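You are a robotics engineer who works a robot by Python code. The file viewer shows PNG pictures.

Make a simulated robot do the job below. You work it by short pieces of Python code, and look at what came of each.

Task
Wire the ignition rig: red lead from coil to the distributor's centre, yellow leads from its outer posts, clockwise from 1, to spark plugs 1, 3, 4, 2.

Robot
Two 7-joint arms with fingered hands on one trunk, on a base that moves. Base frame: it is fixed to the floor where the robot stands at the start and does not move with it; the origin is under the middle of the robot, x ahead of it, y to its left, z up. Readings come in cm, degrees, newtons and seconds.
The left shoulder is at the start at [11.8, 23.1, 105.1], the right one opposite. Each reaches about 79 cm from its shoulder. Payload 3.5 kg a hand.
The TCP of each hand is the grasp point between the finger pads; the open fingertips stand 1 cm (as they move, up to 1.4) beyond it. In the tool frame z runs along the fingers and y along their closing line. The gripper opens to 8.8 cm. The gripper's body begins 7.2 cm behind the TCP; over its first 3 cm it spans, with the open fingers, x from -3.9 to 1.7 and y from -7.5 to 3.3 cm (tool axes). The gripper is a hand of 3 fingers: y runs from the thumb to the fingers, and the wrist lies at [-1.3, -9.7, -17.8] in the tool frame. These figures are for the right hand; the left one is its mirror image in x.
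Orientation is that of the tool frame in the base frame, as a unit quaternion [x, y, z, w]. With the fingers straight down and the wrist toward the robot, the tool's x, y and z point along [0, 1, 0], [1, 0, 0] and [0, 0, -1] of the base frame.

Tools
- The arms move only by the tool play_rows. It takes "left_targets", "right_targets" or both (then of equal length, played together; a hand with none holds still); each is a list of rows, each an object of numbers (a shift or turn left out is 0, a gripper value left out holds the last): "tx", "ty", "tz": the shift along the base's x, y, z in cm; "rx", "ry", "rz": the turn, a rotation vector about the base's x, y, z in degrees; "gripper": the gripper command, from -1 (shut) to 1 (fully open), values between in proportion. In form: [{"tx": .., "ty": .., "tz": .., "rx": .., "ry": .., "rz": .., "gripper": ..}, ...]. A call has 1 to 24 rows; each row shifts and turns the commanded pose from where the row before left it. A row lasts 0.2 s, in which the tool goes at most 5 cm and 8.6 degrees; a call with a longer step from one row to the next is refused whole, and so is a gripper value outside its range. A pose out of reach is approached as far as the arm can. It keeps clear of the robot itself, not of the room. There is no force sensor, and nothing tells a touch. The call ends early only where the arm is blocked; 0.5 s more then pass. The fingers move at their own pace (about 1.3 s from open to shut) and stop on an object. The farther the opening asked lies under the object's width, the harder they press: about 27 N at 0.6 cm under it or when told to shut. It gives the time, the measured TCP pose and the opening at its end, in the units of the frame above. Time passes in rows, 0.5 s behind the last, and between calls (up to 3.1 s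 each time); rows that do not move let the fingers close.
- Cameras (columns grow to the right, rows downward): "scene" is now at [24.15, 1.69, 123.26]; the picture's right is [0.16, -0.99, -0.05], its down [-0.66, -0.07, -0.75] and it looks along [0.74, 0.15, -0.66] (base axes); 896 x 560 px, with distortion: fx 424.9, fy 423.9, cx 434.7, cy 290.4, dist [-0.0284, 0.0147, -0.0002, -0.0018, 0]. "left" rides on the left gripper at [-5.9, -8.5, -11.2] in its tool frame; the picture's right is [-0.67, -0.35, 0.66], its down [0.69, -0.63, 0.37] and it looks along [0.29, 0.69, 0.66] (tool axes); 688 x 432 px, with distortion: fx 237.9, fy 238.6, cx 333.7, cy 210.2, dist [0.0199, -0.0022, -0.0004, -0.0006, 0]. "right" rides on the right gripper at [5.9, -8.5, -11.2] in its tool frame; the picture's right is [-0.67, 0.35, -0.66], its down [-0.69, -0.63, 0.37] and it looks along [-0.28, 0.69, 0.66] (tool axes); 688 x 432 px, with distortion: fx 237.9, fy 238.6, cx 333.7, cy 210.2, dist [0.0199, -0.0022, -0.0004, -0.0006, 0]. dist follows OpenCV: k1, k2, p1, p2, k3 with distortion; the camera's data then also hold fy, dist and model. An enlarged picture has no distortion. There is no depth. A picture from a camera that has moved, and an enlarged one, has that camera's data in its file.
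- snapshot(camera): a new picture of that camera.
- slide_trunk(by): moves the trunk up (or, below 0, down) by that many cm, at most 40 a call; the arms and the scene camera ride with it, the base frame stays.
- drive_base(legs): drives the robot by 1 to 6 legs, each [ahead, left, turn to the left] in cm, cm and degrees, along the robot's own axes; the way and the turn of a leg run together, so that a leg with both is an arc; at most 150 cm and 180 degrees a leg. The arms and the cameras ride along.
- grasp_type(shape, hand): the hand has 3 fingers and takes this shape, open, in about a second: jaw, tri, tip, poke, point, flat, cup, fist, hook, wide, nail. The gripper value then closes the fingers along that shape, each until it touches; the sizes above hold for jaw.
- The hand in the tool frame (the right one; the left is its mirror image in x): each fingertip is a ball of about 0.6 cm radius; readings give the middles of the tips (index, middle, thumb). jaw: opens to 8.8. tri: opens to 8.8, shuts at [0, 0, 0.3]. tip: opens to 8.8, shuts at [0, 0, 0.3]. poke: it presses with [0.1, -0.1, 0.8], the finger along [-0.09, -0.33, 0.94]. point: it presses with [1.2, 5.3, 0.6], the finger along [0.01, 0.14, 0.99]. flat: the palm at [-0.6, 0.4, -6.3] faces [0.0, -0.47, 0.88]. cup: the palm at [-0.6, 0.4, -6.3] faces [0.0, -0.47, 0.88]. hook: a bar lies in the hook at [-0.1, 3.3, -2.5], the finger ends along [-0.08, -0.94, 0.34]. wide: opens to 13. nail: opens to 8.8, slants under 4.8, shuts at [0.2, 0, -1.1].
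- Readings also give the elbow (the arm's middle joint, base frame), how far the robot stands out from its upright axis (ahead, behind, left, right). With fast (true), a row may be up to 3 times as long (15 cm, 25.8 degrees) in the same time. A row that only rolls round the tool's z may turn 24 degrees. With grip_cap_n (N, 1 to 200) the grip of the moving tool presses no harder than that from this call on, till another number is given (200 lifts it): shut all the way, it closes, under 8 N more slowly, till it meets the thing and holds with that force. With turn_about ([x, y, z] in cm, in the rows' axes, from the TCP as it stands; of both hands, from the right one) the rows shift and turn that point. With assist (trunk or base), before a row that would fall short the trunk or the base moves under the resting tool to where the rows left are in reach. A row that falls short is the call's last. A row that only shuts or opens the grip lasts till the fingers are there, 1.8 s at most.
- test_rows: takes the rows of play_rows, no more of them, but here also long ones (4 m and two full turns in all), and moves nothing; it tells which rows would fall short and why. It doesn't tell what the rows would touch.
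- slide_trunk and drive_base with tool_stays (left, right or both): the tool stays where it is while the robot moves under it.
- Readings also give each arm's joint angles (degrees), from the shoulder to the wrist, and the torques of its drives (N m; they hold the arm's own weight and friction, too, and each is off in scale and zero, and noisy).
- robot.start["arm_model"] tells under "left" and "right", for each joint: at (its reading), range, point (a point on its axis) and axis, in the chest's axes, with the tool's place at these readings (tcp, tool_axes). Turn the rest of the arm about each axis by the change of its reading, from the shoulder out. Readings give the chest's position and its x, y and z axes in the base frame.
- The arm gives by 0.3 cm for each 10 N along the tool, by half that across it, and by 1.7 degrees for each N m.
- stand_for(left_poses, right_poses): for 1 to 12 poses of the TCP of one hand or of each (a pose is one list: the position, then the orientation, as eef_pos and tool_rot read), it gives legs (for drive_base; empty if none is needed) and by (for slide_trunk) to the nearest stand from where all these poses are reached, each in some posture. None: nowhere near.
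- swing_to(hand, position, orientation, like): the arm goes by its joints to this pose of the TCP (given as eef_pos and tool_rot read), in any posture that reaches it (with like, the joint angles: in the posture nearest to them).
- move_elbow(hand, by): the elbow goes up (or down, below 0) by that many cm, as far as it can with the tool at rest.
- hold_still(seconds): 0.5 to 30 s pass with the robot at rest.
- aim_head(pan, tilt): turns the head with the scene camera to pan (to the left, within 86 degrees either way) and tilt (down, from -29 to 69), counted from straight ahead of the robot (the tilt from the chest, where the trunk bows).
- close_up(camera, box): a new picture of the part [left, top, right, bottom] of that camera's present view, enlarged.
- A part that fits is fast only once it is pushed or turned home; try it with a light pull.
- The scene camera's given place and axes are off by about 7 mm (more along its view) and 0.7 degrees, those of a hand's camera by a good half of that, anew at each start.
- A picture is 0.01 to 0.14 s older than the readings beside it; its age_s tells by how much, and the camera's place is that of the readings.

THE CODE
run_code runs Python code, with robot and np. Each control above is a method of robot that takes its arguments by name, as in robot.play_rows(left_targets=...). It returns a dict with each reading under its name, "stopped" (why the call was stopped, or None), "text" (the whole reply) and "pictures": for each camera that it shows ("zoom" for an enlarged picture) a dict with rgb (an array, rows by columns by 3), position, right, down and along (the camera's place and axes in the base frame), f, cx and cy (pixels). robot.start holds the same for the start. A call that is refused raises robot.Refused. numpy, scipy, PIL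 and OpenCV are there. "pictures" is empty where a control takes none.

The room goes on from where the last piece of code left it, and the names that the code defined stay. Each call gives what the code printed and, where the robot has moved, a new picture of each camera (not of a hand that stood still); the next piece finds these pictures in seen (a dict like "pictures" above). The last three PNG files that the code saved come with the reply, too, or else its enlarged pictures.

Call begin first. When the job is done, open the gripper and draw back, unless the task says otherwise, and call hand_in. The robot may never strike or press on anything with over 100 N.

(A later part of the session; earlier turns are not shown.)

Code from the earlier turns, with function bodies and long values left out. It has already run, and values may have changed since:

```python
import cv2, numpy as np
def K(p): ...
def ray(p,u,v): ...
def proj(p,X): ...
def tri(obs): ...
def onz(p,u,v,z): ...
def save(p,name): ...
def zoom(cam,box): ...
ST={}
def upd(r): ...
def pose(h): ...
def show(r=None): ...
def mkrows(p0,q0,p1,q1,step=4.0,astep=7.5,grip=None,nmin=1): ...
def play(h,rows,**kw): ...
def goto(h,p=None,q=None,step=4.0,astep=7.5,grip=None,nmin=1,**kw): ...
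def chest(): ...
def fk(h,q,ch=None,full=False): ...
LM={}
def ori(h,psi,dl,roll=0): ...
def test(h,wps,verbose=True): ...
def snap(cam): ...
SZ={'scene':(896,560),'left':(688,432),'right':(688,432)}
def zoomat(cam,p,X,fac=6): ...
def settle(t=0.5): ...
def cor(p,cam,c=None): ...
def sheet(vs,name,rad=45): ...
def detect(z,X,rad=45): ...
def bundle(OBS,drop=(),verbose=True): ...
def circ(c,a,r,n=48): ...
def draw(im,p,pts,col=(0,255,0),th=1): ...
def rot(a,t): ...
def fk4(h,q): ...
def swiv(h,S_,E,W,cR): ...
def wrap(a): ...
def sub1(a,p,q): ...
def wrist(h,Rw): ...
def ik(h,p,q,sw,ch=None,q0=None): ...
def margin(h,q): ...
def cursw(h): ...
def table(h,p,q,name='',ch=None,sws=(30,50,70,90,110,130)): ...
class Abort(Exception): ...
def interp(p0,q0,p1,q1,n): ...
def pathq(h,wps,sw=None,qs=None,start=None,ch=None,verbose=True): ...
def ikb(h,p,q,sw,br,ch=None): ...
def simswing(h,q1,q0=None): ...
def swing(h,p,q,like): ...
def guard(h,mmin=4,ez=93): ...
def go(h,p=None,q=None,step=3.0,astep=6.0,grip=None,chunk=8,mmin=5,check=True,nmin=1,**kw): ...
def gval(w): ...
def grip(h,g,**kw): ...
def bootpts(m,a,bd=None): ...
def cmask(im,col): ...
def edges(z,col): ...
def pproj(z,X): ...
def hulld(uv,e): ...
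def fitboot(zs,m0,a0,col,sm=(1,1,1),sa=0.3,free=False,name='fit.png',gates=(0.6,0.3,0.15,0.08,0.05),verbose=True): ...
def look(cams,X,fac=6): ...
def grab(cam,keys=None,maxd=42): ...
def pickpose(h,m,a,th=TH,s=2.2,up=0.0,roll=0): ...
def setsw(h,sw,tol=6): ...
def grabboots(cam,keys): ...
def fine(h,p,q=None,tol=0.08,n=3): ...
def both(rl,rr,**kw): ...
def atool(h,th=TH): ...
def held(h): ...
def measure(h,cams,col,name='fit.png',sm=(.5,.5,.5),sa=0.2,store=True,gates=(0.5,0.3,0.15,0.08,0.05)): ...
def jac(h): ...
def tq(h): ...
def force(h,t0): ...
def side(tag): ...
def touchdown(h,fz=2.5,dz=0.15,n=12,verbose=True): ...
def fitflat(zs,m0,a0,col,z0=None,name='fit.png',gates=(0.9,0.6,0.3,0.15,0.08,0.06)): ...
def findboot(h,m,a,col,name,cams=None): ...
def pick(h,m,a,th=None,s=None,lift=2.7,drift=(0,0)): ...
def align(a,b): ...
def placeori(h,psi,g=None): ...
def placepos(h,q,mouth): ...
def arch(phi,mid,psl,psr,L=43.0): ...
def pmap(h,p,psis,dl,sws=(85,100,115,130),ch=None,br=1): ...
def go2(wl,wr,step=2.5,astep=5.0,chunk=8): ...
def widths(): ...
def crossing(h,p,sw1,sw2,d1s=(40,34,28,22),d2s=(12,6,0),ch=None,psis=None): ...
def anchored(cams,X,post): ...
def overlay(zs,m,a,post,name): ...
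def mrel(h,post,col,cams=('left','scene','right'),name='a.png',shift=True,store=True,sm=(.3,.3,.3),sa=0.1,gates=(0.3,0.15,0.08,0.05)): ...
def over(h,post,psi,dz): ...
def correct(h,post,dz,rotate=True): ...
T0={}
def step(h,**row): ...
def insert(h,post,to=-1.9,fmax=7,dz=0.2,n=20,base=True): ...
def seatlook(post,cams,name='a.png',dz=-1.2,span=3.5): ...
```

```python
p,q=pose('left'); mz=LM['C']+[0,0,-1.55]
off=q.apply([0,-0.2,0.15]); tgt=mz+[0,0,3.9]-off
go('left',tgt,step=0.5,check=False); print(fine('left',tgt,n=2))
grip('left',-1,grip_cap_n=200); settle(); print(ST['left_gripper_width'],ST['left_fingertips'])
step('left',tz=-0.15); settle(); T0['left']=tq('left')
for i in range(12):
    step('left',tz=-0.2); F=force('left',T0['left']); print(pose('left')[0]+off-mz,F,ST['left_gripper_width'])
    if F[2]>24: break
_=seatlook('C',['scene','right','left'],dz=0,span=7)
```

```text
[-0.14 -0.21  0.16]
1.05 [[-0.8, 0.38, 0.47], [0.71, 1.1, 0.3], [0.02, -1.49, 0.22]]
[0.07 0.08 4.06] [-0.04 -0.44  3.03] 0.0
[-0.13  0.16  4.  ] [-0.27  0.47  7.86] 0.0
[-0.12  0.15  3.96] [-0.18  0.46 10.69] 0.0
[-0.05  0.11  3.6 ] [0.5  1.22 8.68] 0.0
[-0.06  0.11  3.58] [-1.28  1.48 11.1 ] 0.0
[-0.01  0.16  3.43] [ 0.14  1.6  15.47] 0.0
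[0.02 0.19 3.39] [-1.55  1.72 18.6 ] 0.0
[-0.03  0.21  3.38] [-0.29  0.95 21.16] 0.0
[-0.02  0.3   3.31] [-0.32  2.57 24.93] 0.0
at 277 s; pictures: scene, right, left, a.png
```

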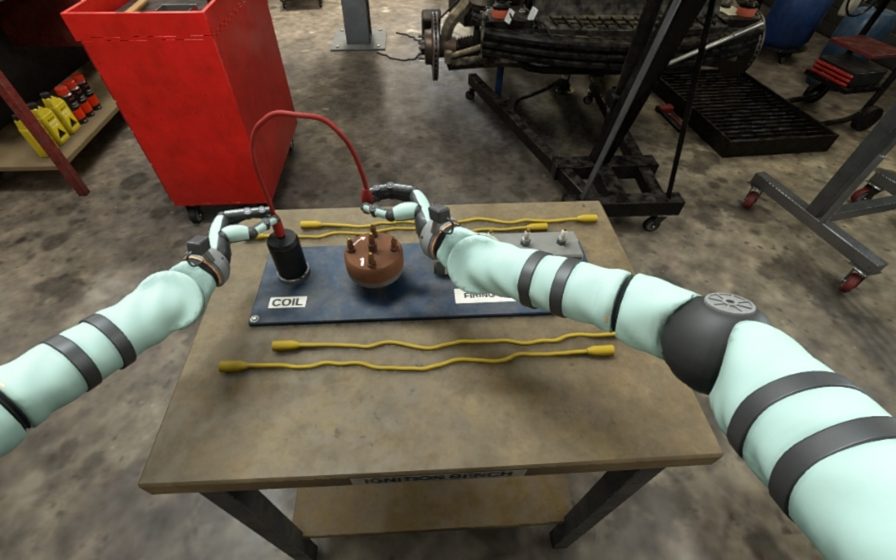

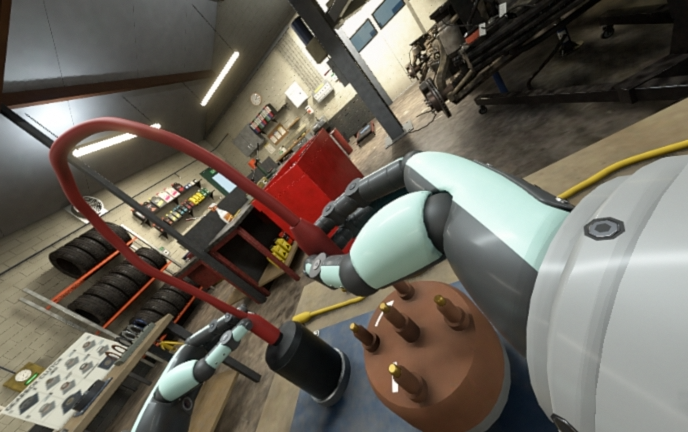

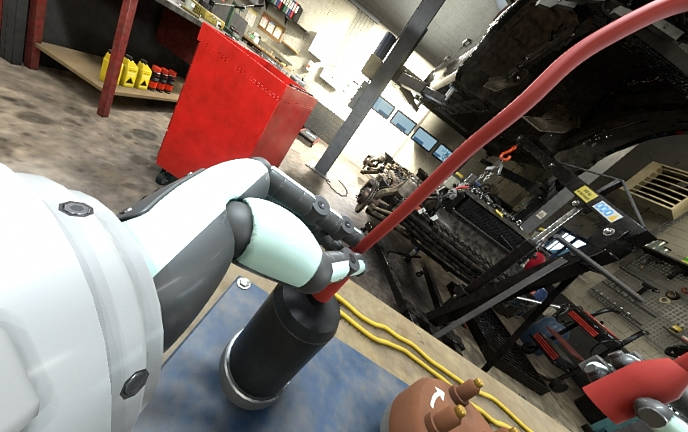

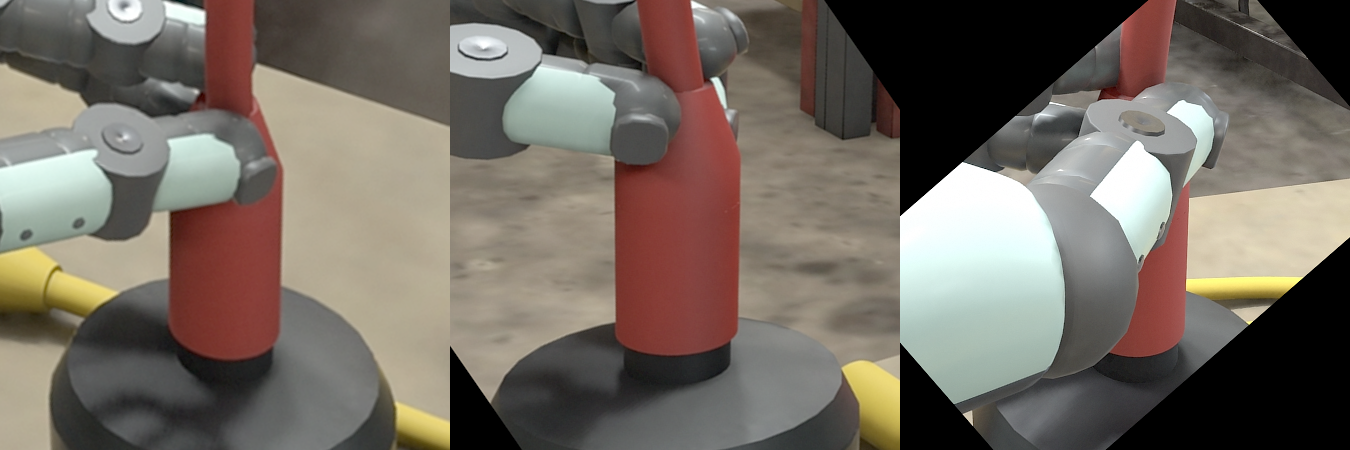

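```python
for i in range(12):
    step('left',tz=0.25); F=force('left',T0['left']); print(pose('left')[0]+off-mz,F,ST['left_gripper_width'])
    if F[2]<-4: break
_=seatlook('C',['scene','right'],dz=0,span=7,name='b.png')
step('left',tz=-0.25)
grip('left',gval(3.4)); settle()
_=seatlook('C',['scene','right'],dz=-1.0,span=4)
```

```text
[-0.04  0.3   3.33] [-1.05  2.79 21.34] 0.0
[0.04 0.23 3.5 ] [ 0.37  0.53 15.1 ] 0.0
[0.03 0.23 3.54] [-0.26  0.73 10.92] 0.0
[-0.11  0.21  3.52] [-0.94  1.86  7.24] 0.0
[-0.1   0.21  3.57] [0.15 2.16 1.31] 0.0
[-0.05  0.33  3.64] [ 1.17  1.73 -4.15] 0.0
at 282 s; pictures: scene, right, left, b.png, a.png
```

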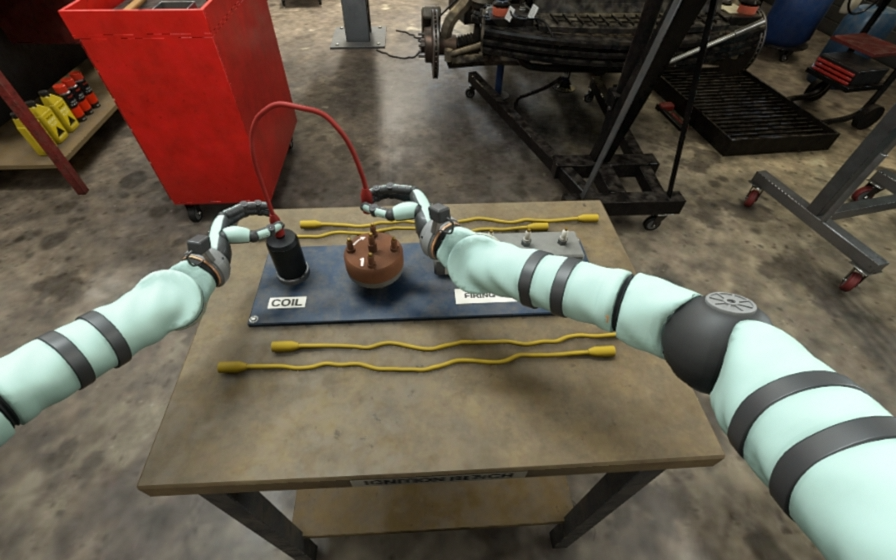

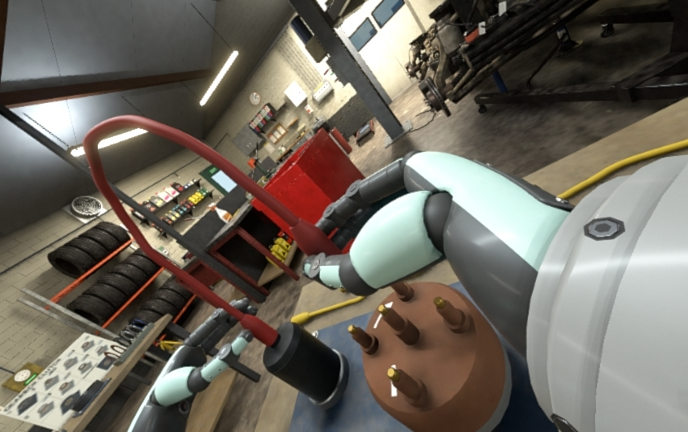

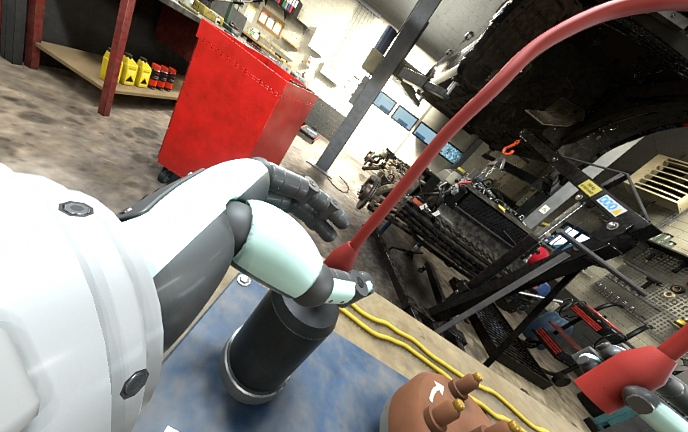

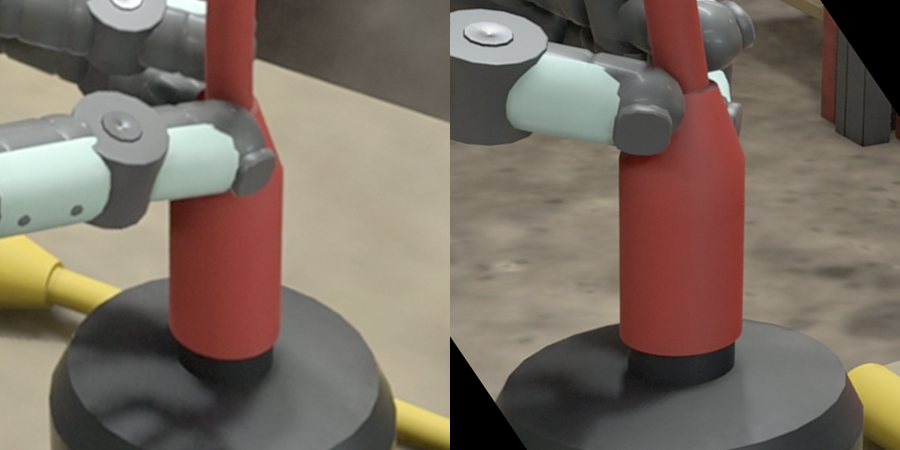

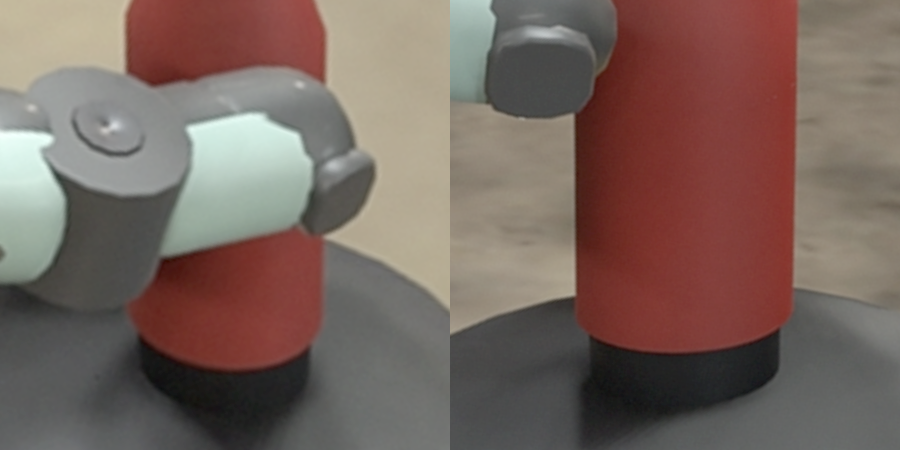

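```python
def retreat(h,d,dz=0,step=1.5):
    p,q=pose(h); z=q.apply([0,0,1]); z[2]=0; z/=np.linalg.norm(z); go(h,p-z*d+[0,0,dz],step=step)
retreat('left',4); go('left',[71,38,98],ori('left',-58,8)); settle()
_=mrel('right','DC','red',name='b.png',gates=(0.5,0.3,0.15,0.08,0.05))
go('right',*over('right','DC',82,1.3),step=1); settle()
_=mrel('right','DC','red'); show()
```

```text
left nub offset cm [0.053, 0.101] area 1.7
    scene nub offset cm [0.012, 0.042] area 1.39
    right nub offset cm [-0.116, -0.092] area 1.77
mouth [79.41 20.   98.6 ] axis [-0.005, 0.013, -1.0] n [152, 90, 72] 
right ['left', 'scene', 'right'] s 1.89 nearest [ 0.01 -0.25  0.37] theta 88 | mouth-nub [ 0.01 -0.16  4.92] tilt 0.8 w 1.41
    left nub offset cm [0.058, 0.105] area 1.73
mouth [79.28 20.44 95.09] axis [-0.016, 0.044, -0.999] n [185, 90, 53] 
right ['left', 'scene', 'right'] s 1.83 nearest [ 0.03 -0.19  0.35] theta 86 | mouth-nub [-0.12  0.28  1.41] tilt 2.7 w 1.45
left [71.09 37.92 98.05] x [-0.07  0.12 -0.99] y [0.85 0.53 0.  ] z [ 0.53 -0.84 -0.14] w 3.5 q [26.2, 69.3, -40.8, 100.0, 112.1, 16.0, 34.3] elb [28.7, 59.79, 108.01]
right [79.44 19.98 96.9 ] x [0.03 0.03 1.  ] y [ 0.99 -0.14 -0.02] z [ 0.14  0.99 -0.04] w 1.45 q [71.5, 16.9, -79.4, 50.0, 82.4, 21.6, 73.6] elb [47.34, -14.45, 107.18]
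t 287.5 base [14.12, 9.16, 0.3] chest [14.15, 9.07, 118.92] trunk [-26.5, 18.9] out [69.6, 25.9, 57.8, 31.2]
at 288 s; pictures: scene, right, left, b.png, a.png
```

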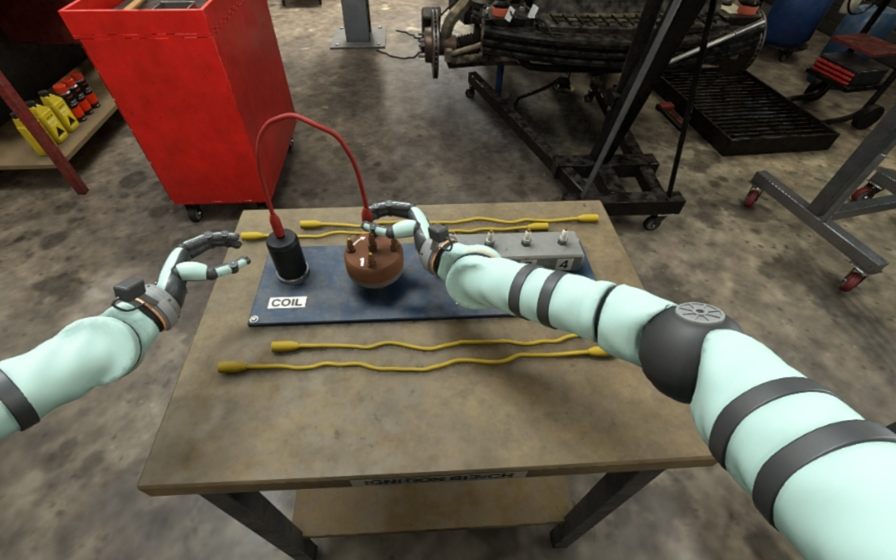

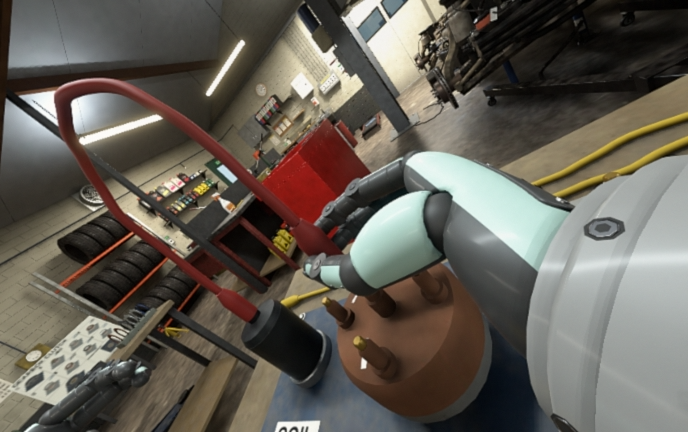

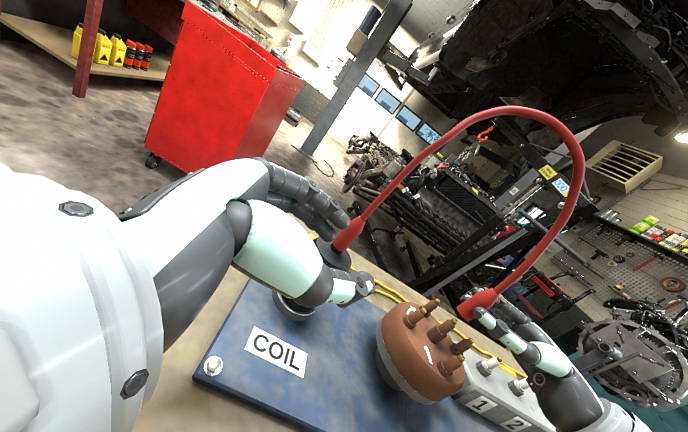

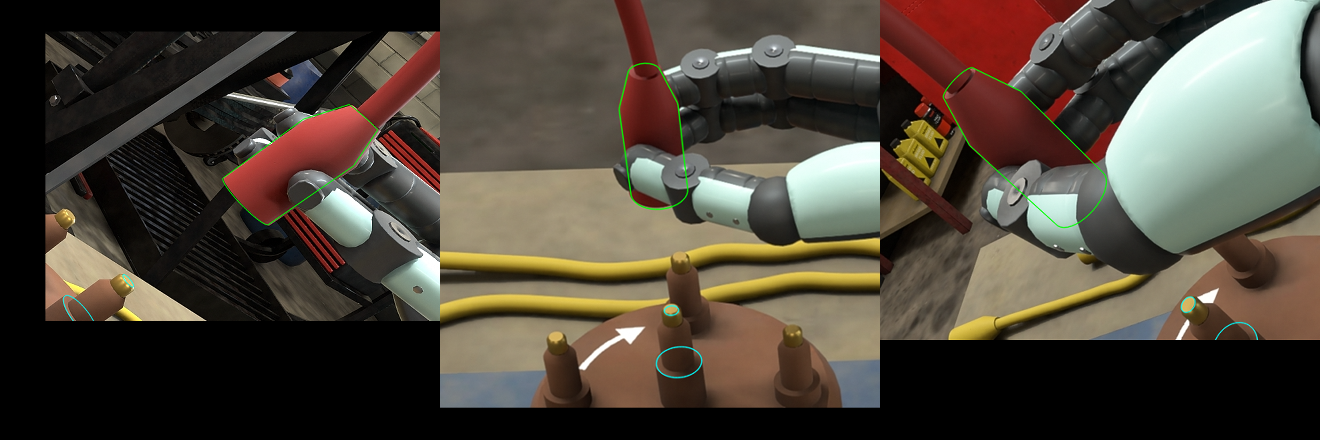

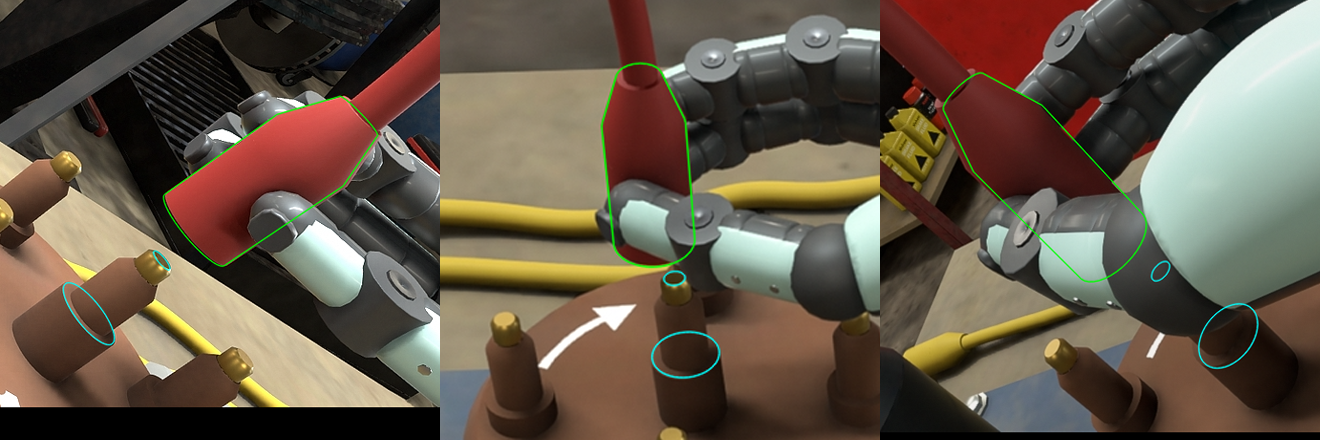

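```python
def centre(h,post,col,dz=0.8,n=4,cams=('left','scene','right'),name='a.png'):
    for i in range(n):
        correct(h,post,dz,rotate=-held(h)[1][2]<np.cos(np.radians(2))); m,a=mrel(h,post,col,cams=cams,name=name)
        if np.linalg.norm((m-LM[post])[:2])<0.1 and -a[2]>np.cos(np.radians(3)): return True
    return False
ok=centre('right','DC','red',name='b.png')
if ok:
    insert('right','DC',fmax=7.5); settle(); _=mrel('right','DC','red'); print(force('right',T0['right']))
```

```text
left nub offset cm [0.055, 0.107] area 1.77
    scene nub offset cm [0.032, 0.059] area 1.37
mouth [79.41 20.22 94.67] axis [-0.029, 0.002, -1.0] n [165, 85, 76] 
right ['left', 'scene', 'right'] s 1.75 nearest [ 0.04 -0.21  0.43] theta 86 | mouth-nub [0.01 0.07 0.98] tilt 1.7 w 1.43
   [-0.14  0.06  0.84] [-0.  0. -0.] 1.44
   [0.21 0.09 0.7 ] [-0.48 -0.68  0.47] 1.44
   [-0.04 -0.03  0.41] [-0.26 -0.62  0.42] 1.44
   [ 0.08 -0.02  0.17] [-1.57 -1.65  0.76] 1.44
   [-0.03 -0.04 -0.1 ] [-0.73 -0.92  0.47] 1.44
   [ 0.    0.02 -0.17] [-2.12 -1.68  0.63] 1.44
   [ 0.03  0.08 -0.38] [-2.07 -1.61  0.89] 1.44
   [ 0.01  0.11 -0.67] [0.09 0.16 0.46] 1.44
   [-0.08 -0.05 -0.75] [-1.02 -1.37  3.07] 1.45
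   [-0.03 -0.09 -0.72] [-0.87 -1.12  4.47] 1.38
   [-0.06 -0.08 -1.01] [-1.21 -1.04  4.37] 1.37
   [ 0.03 -0.1  -1.16] [-1.22 -0.49  5.77] 1.38
   [ 0.02 -0.05 -1.37] [-0.76 -1.48  6.66] 1.38
   [-0.1  -0.04 -1.49] [ 0.09 -0.29  7.97] 1.38
mouth [79.39 20.18 92.52] axis [-0.027, 0.072, -0.997] n [192, 64, 77] 
right ['left', 'scene', 'right'] s 1.45 nearest [ 0.06 -0.12  0.42] theta 82 | mouth-nub [-0.    0.02 -1.17] tilt 4.4 w 1.38
[0.5  0.94 7.98]
at 297 s; pictures: scene, right, b.png, a.png
```

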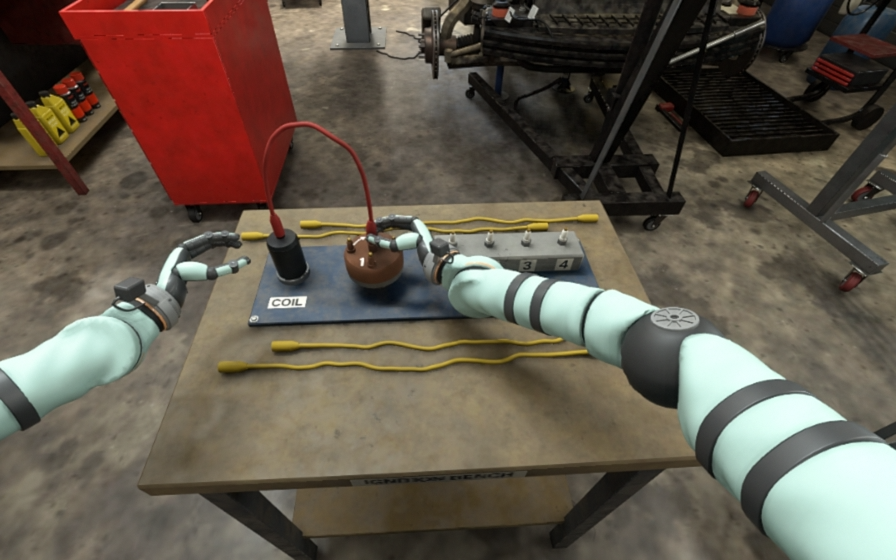

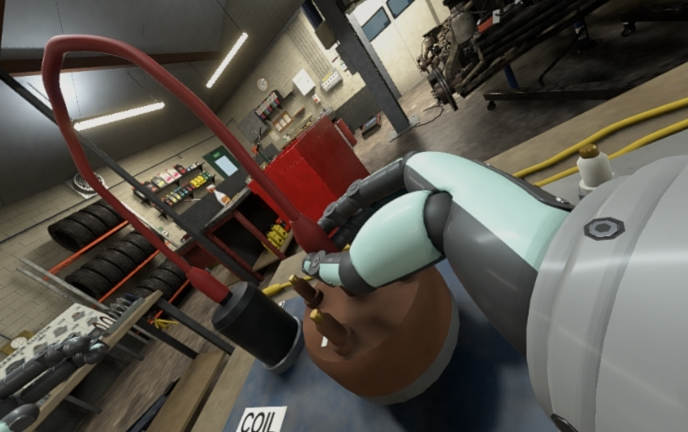

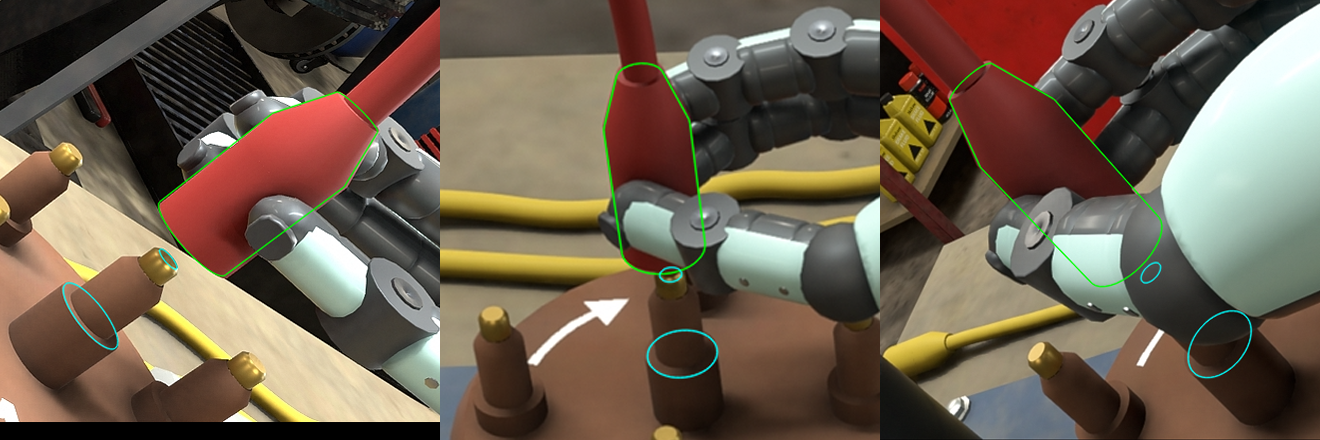

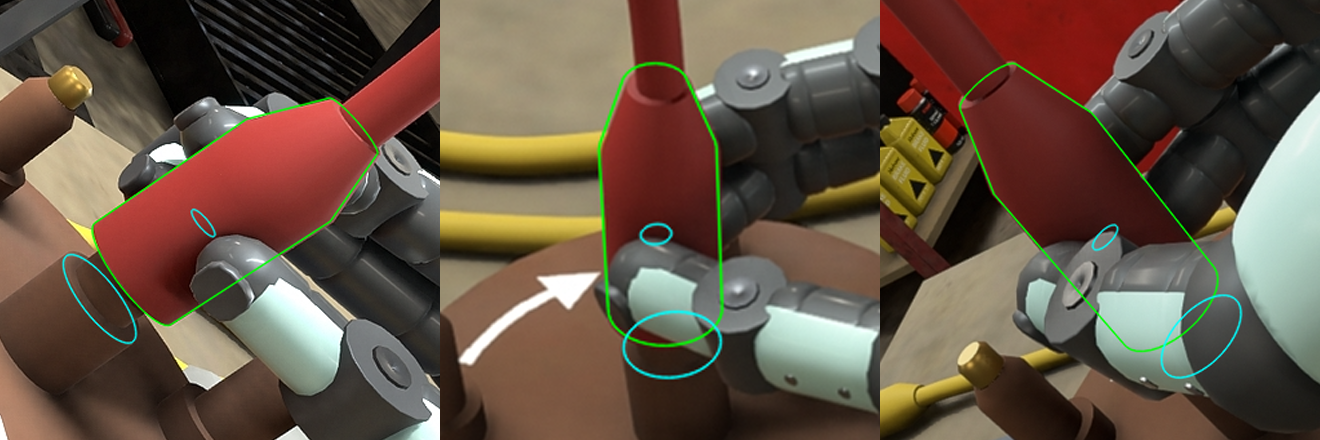

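```python
def seat(h,post,wopen=2.9,fmax=21,mouth=None,pull=True):
    mz=held(h)[0][2] if mouth is None else LM[post][2]+mouth
    if mouth is None:
        for i in range(4):
            if force(h,T0[h])[2]<3.5: break
            step(h,tz=0.2)
    grip(h,gval(wopen)); settle()
    p,q=pose(h); off=q.apply([0,-0.2,0.2]); tgt=np.r_[LM[post][:2],mz+3.9]-off
    go(h,tgt,step=0.5,check=False); print('fine',fine(h,tgt,n=2,tol=0.12))
    step(h,tz=0.1); step(h,tz=-0.15); settle(); t0=tq(h)
    grip(h,-1,grip_cap_n=200); settle(); print(ST[h+'_gripper_width'],ST[h+'_fingertips'])
    for i in range(16):
        step(h,tz=-0.2); F=force(h,t0); e=pose(h)[0]+off-LM[post]; print('  ',e,F,ST[h+'_gripper_width'])
        if F[2]>fmax or e[2]<1.0: break
    for i in range(12):
        step(h,tz=0.25); F=force(h,t0)
        if F[2]<(-2.5 if pull else 2): break
    print('pull',pose(h)[0]+off-LM[post],F)
    if pull: step(h,tz=-0.2)
    grip(h,gval(wopen)); settle()
seat('right','DC')
_=seatlook('DC',['scene','left'],dz=-0.8,span=5)
```

```text
fine [ 0.14  0.04 -0.05]
0.26 [[0.54, 0.3, 0.33], [-0.84, 0.87, 0.33], [0.05, -0.82, 0.22]]
   [0.18 0.1  2.7 ] [-0.8   1.86  6.15] 0.26
   [0.18 0.09 2.65] [ 0.79  2.52 10.68] 0.22
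   [0.07 0.15 2.67] [ 1.22  2.47 12.42] 0.21
   [0.09 0.08 2.62] [ 3.68  4.6  16.11] 0.19
   [0.13 0.26 2.59] [ 3.74  3.92 18.26] 0.18
   [0.1  0.22 2.42] [ 2.79  3.88 21.19] 0.18
pull [0.05 0.2  2.77] [ 1.21  4.66 -4.29]
at 316 s; pictures: scene, right, a.png
```

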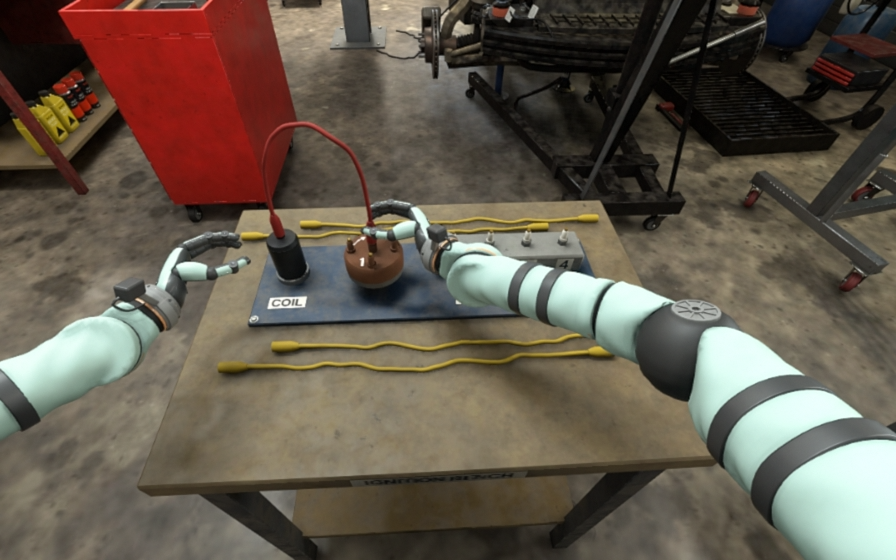

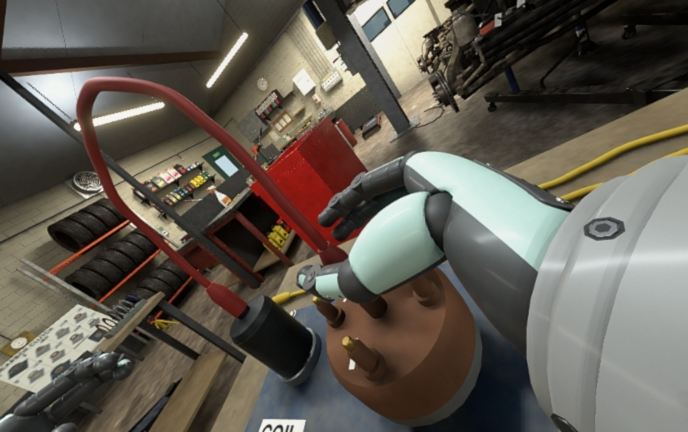

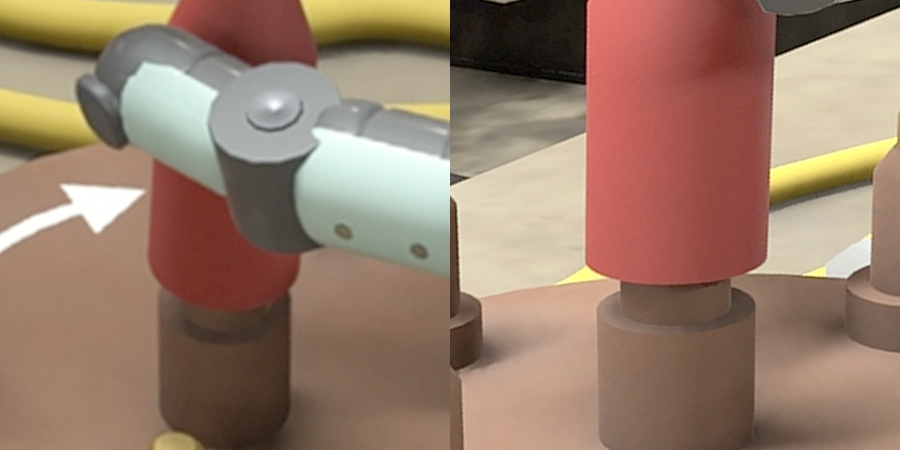

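```python
def press(h,post,mouth,wopen=2.9,fmax=30,hgt=3.8,pull=True,zn=0.2):
    mz=LM[post][2]+mouth
    p,q=pose(h); off=q.apply([0,-0.2,zn]); tgt=np.r_[LM[post][:2],mz+hgt]-off
    go(h,tgt,step=0.5,check=False); print('fine',fine(h,tgt,n=2,tol=0.12))
    step(h,tz=0.1); step(h,tz=-0.15); settle(); t0=tq(h)
    grip(h,-1,grip_cap_n=200); settle(); print(ST[h+'_gripper_width'],ST[h+'_fingertips'],force(h,t0))
    F=force(h,t0); z0=None
    for i in range(20):
        lat=np.clip(F[:2]*0.015,-0.06,0.06)*(np.linalg.norm(F[:2])>1.5)
        step(h,tz=-0.2,tx=lat[0],ty=lat[1]); F=force(h,t0); e=pose(h)[0]+off-LM[post]; print('  ',e,F,ST[h+'_gripper_width'])
        if F[2]>fmax or e[2]<0.9: break
    return t0,off
def release(h,post,t0,off,wopen=2.9,pull=True):
    for i in range(14):
        step(h,tz=0.25); F=force(h,t0)
        if F[2]<(-2.0 if pull else 3): break
    print('pull',pose(h)[0]+off-LM[post],F)
    if pull: step(h,tz=-0.2)
    grip(h,gval(wopen)); settle()
t0,off=press('right','DC',-1.45,fmax=30)
_=seatlook('DC',['scene','left','right'],dz=0,span=7)
```

```text
fine [ 0.07  0.07 -0.12]
0.77 [[0.44, 0.44, 0.33], [-1.05, 0.96, 0.33], [0.05, -0.92, 0.16]] [2.11 3.72 4.6 ]
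   [0.18 0.33 2.51] [1.9  3.11 7.19] 0.59
   [0.19 0.35 2.46] [ 2.06  3.   11.76] 0.58
   [0.23 0.39 2.36] [ 2.47  3.87 14.53] 0.55
   [0.2  0.3  2.38] [ 3.15  4.2  17.26] 0.53
   [0.2 0.4 2.2] [ 5.24  5.71 19.96] 0.53
   [0.23 0.61 2.17] [ 1.73  5.15 20.43] 0.53
   [0.23 0.87 1.66] [ 0.46 10.78 17.29] 0.52
   [0.2  1.05 1.62] [ 0.73  9.64 19.13] 0.46
   [0.21 1.15 1.36] [-1.25 10.39 20.11] 0.45
   [0.15 1.13 1.38] [-0.1  11.61 21.19] 0.45
   [0.23 1.37 1.31] [ 2.6  13.25 23.47] 0.45
   [0.21 1.43 1.13] [ 2.39 13.8  23.98] 0.45
   [0.28 1.49 1.01] [ 2.45 14.73 24.43] 0.45
   [0.1  1.55 0.83] [ 2.66 15.8  25.11] 0.49
at 328 s; pictures: scene, right, left, a.png
```

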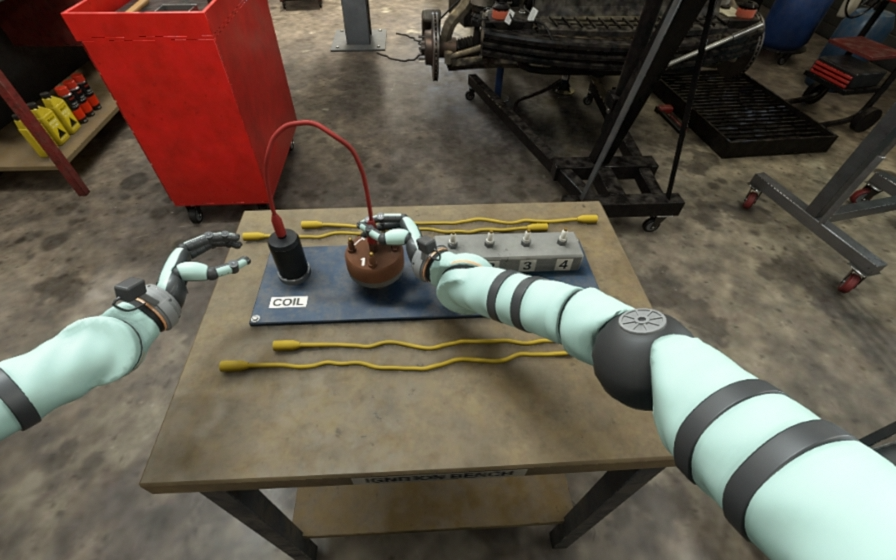

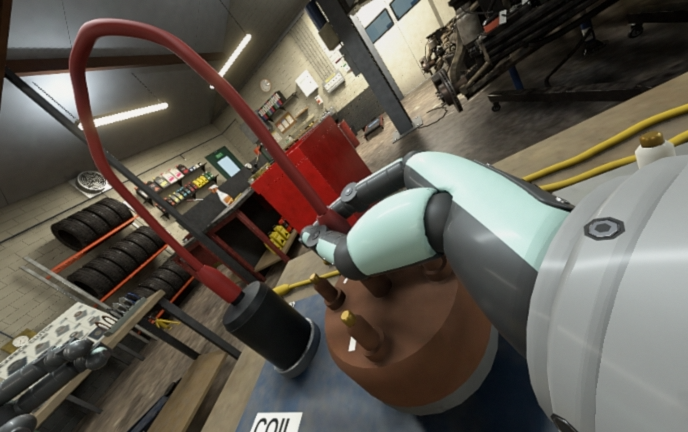

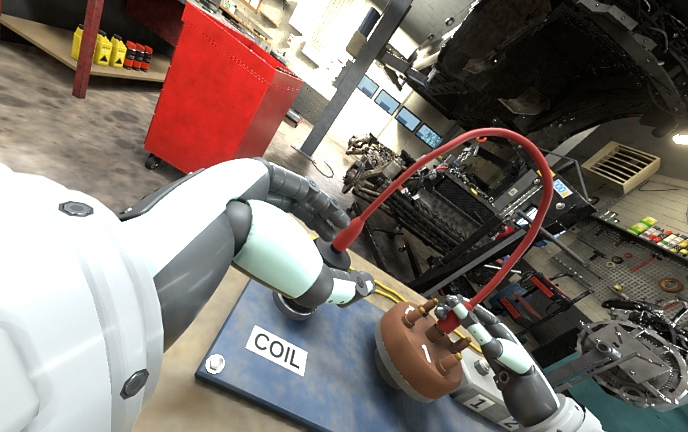

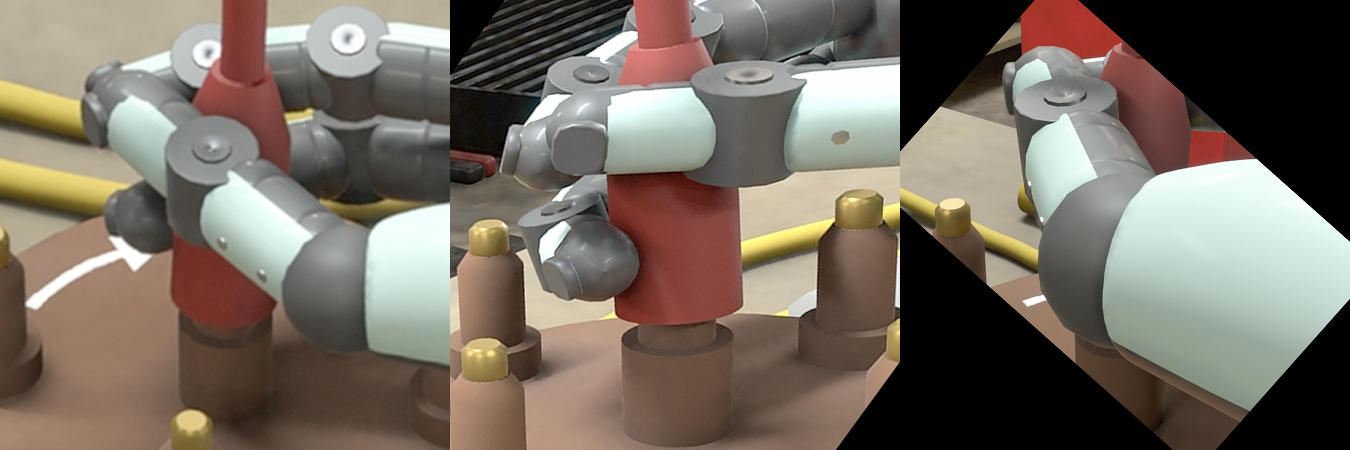

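```python
for i in range(12):
    step('right',tz=0.25,ty=-0.03); F=force('right',t0)
    if F[2]<5: break
print(F); grip('right',gval(2.9)); settle()
go('right',pose('right')[0]+[0,-0.8,1.0],step=0.5,check=False); settle()
def press(h,post,mouth,fmax=24,hgt=3.8,zn=0.42,yn=-0.2,cap=200,zmin=1.2):
    mz=LM[post][2]+mouth
    p,q=pose(h); off=q.apply([0,yn,zn]); tgt=np.r_[LM[post][:2],mz+hgt]-off
    go(h,tgt,step=0.5,check=False); print('fine',fine(h,tgt,n=3,tol=0.1))
    step(h,tz=0.1); step(h,tz=-0.15); settle(); t0=tq(h)
    grip(h,-1,grip_cap_n=cap); settle(); print(ST[h+'_gripper_width'],ST[h+'_fingertips'],force(h,t0))
    F=force(h,t0); e=pose(h)[0]+off-LM[post]
    for i in range(20):
        lat=np.clip(-e[:2]*0.5,-0.08,0.08)*(np.linalg.norm(e[:2])>0.1)
        step(h,tz=-0.2,tx=lat[0],ty=lat[1]); F=force(h,t0); e=pose(h)[0]+off-LM[post]; print('  ',e,F,'tool',q.inv().apply(F)[1:],ST[h+'_gripper_width'])
        if F[2]>fmax or e[2]<zmin or np.linalg.norm(e[:2])>0.5: break
    return t0,off
t0,off=press('right','DC',-1.45,fmax=24)
_=seatlook('DC',['scene','left','right'],dz=0,span=7)
```

```text
[-6.58 17.23  3.18]
fine [ 0.03 -0.15  0.11]
0.34 [[0.82, 0.41, 0.41], [-0.7, 1.09, 0.37], [-0.07, -1.21, 0.25]] [-0.64 -1.46  3.14]
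   [0.01 0.01 2.45] [ 2.85 -0.05  5.77] tool [ 2.81 -0.11] 0.19
   [0.03 0.03 2.41] [ 3.11 -0.56  8.64] tool [ 3.12 -0.78] 0.14
   [-0.02 -0.05  2.33] [ 3.16 -0.56 11.1 ] tool [ 3.16 -0.96] 0.17
   [ 0.  -0.1  2.3] [ 3.55 -0.02 13.5 ] tool [ 3.46 -0.55] 0.16
   [ 0.   -0.09  1.93] [ 3.91 -0.53  9.68] tool [ 3.9  -0.73] 0.13
   [0.11 0.01 1.75] [ 3.89 -0.77 12.16] tool [ 3.91 -1.15] 0.13
   [0.13 0.01 1.71] [ 5.03 -0.8  14.55] tool [ 5.03 -1.21] 0.13
   [ 0.   -0.    1.77] [10.6   2.18 19.26] tool [10.15  2.12] 0.13
   [-0.02 -0.    1.73] [ 9.05 -0.74 23.26] tool [ 8.97 -1.26] 0.12
   [0.02 0.09 1.61] [ 9.44 -0.28 25.37] tool [ 9.29 -0.91] 0.12
at 347 s; pictures: scene, right, a.png
```

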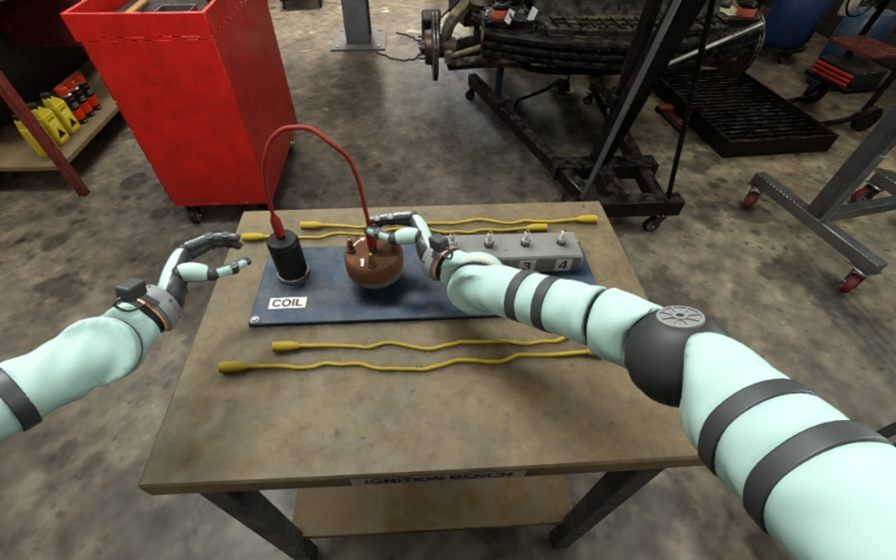

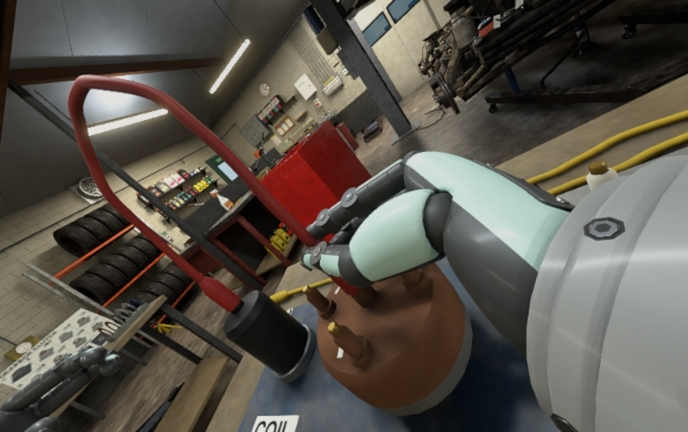

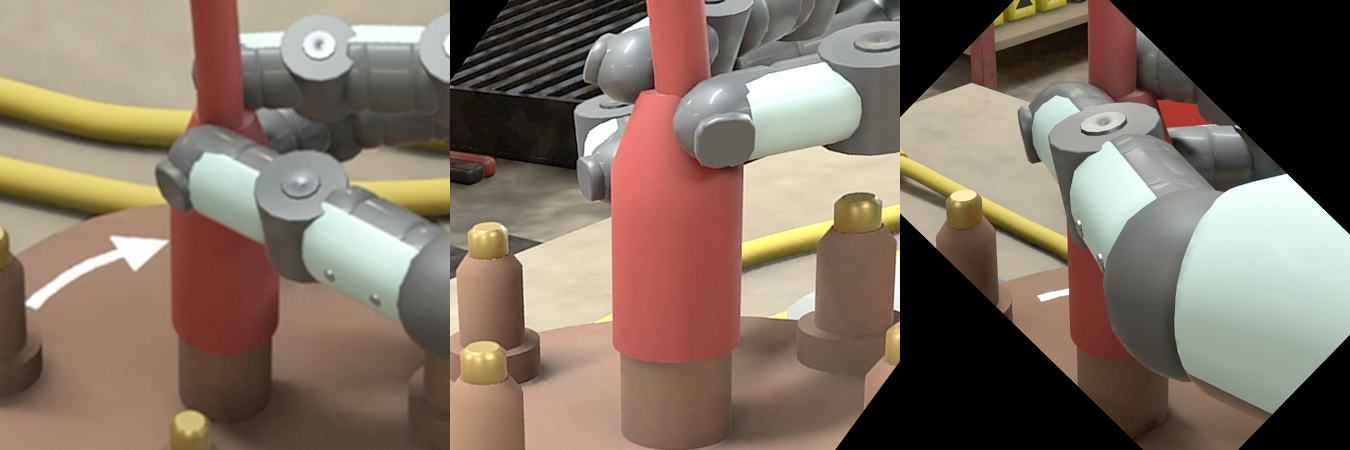

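```python
release('right','DC',t0,off)
go('right',pose('right')[0]+[0,0,1.0],step=0.5,check=False)
retreat('right',5,dz=1); go('right',[70,2,103],ori('right',88,5)); settle()
_=seatlook('DC',['scene','left','right'],dz=-0.5,span=6); show()
```

```text
pull [0.04 0.12 1.79] [ 4.    0.9  -3.74]
left [71.07 37.91 98.17] x [-0.07  0.12 -0.99] y [0.85 0.53 0.  ] z [ 0.53 -0.84 -0.14] w 3.5 q [26.0, 68.7, -40.5, 99.4, 111.4, 15.5, 34.8] elb [28.42, 59.56, 108.0]
right [ 69.91   2.08 102.99] x [0.01 0.08 1.  ] y [ 1.   -0.04 -0.  ] z [ 0.04  1.   -0.08] w 3.13 q [62.4, 59.3, -74.7, 97.6, 79.6, 16.5, 75.3] elb [40.93, -35.05, 113.04]
t 356.2 base [14.12, 9.16, 0.3] chest [14.04, 9.0, 119.06] trunk [-26.5, 18.9] out [61.0, 25.9, 57.6, 51.0]
at 356 s; pictures: scene, right, a.png
```

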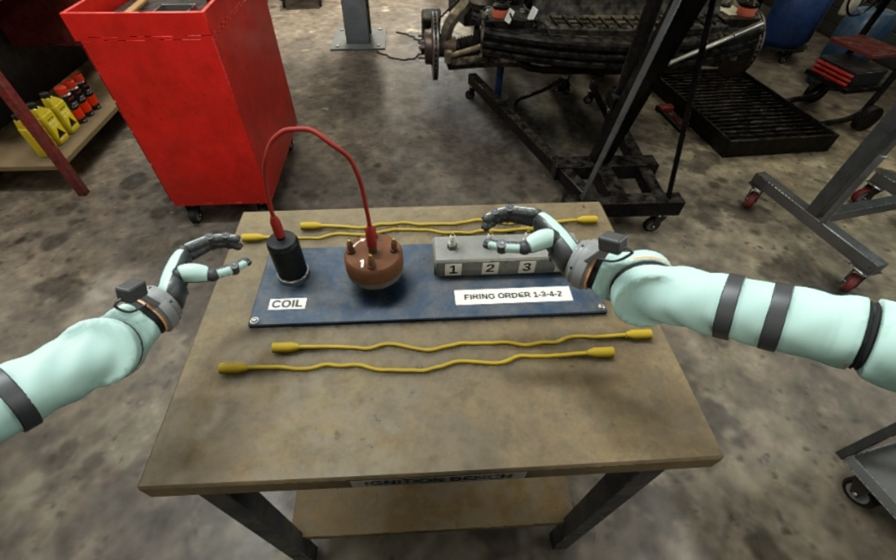

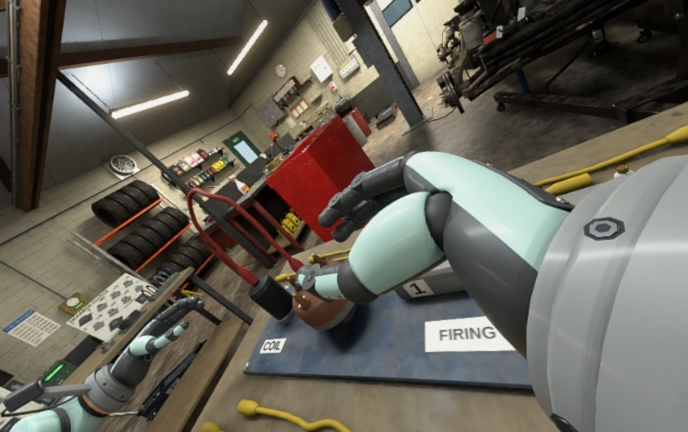

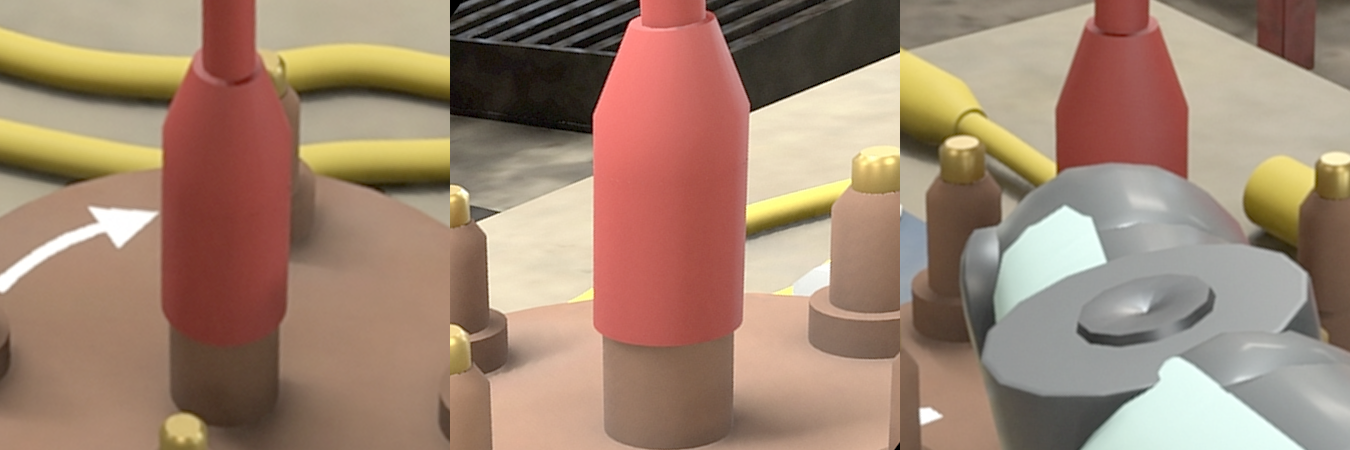

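```python
go('left',[66,42,104],ori('left',-62,6)); go('right',[66,-8,106],ori('right',85,5))
ims=[];LK=[]
for pan,tilt in[(0,69),(-45,60),(45,60),(-70,30)]:
    upd(robot.aim_head(pan=pan,tilt=tilt)); p=cor(snap('scene'),'scene'); LK.append(p); ims.append(p['rgb'])
save(np.hstack(ims[:2]),'a.png'); save(np.hstack(ims[2:]),'b.png')
upd(robot.aim_head(pan=0,tilt=42))
```

```text
at 368 s; pictures: scene, right, left, a.png, b.png
```

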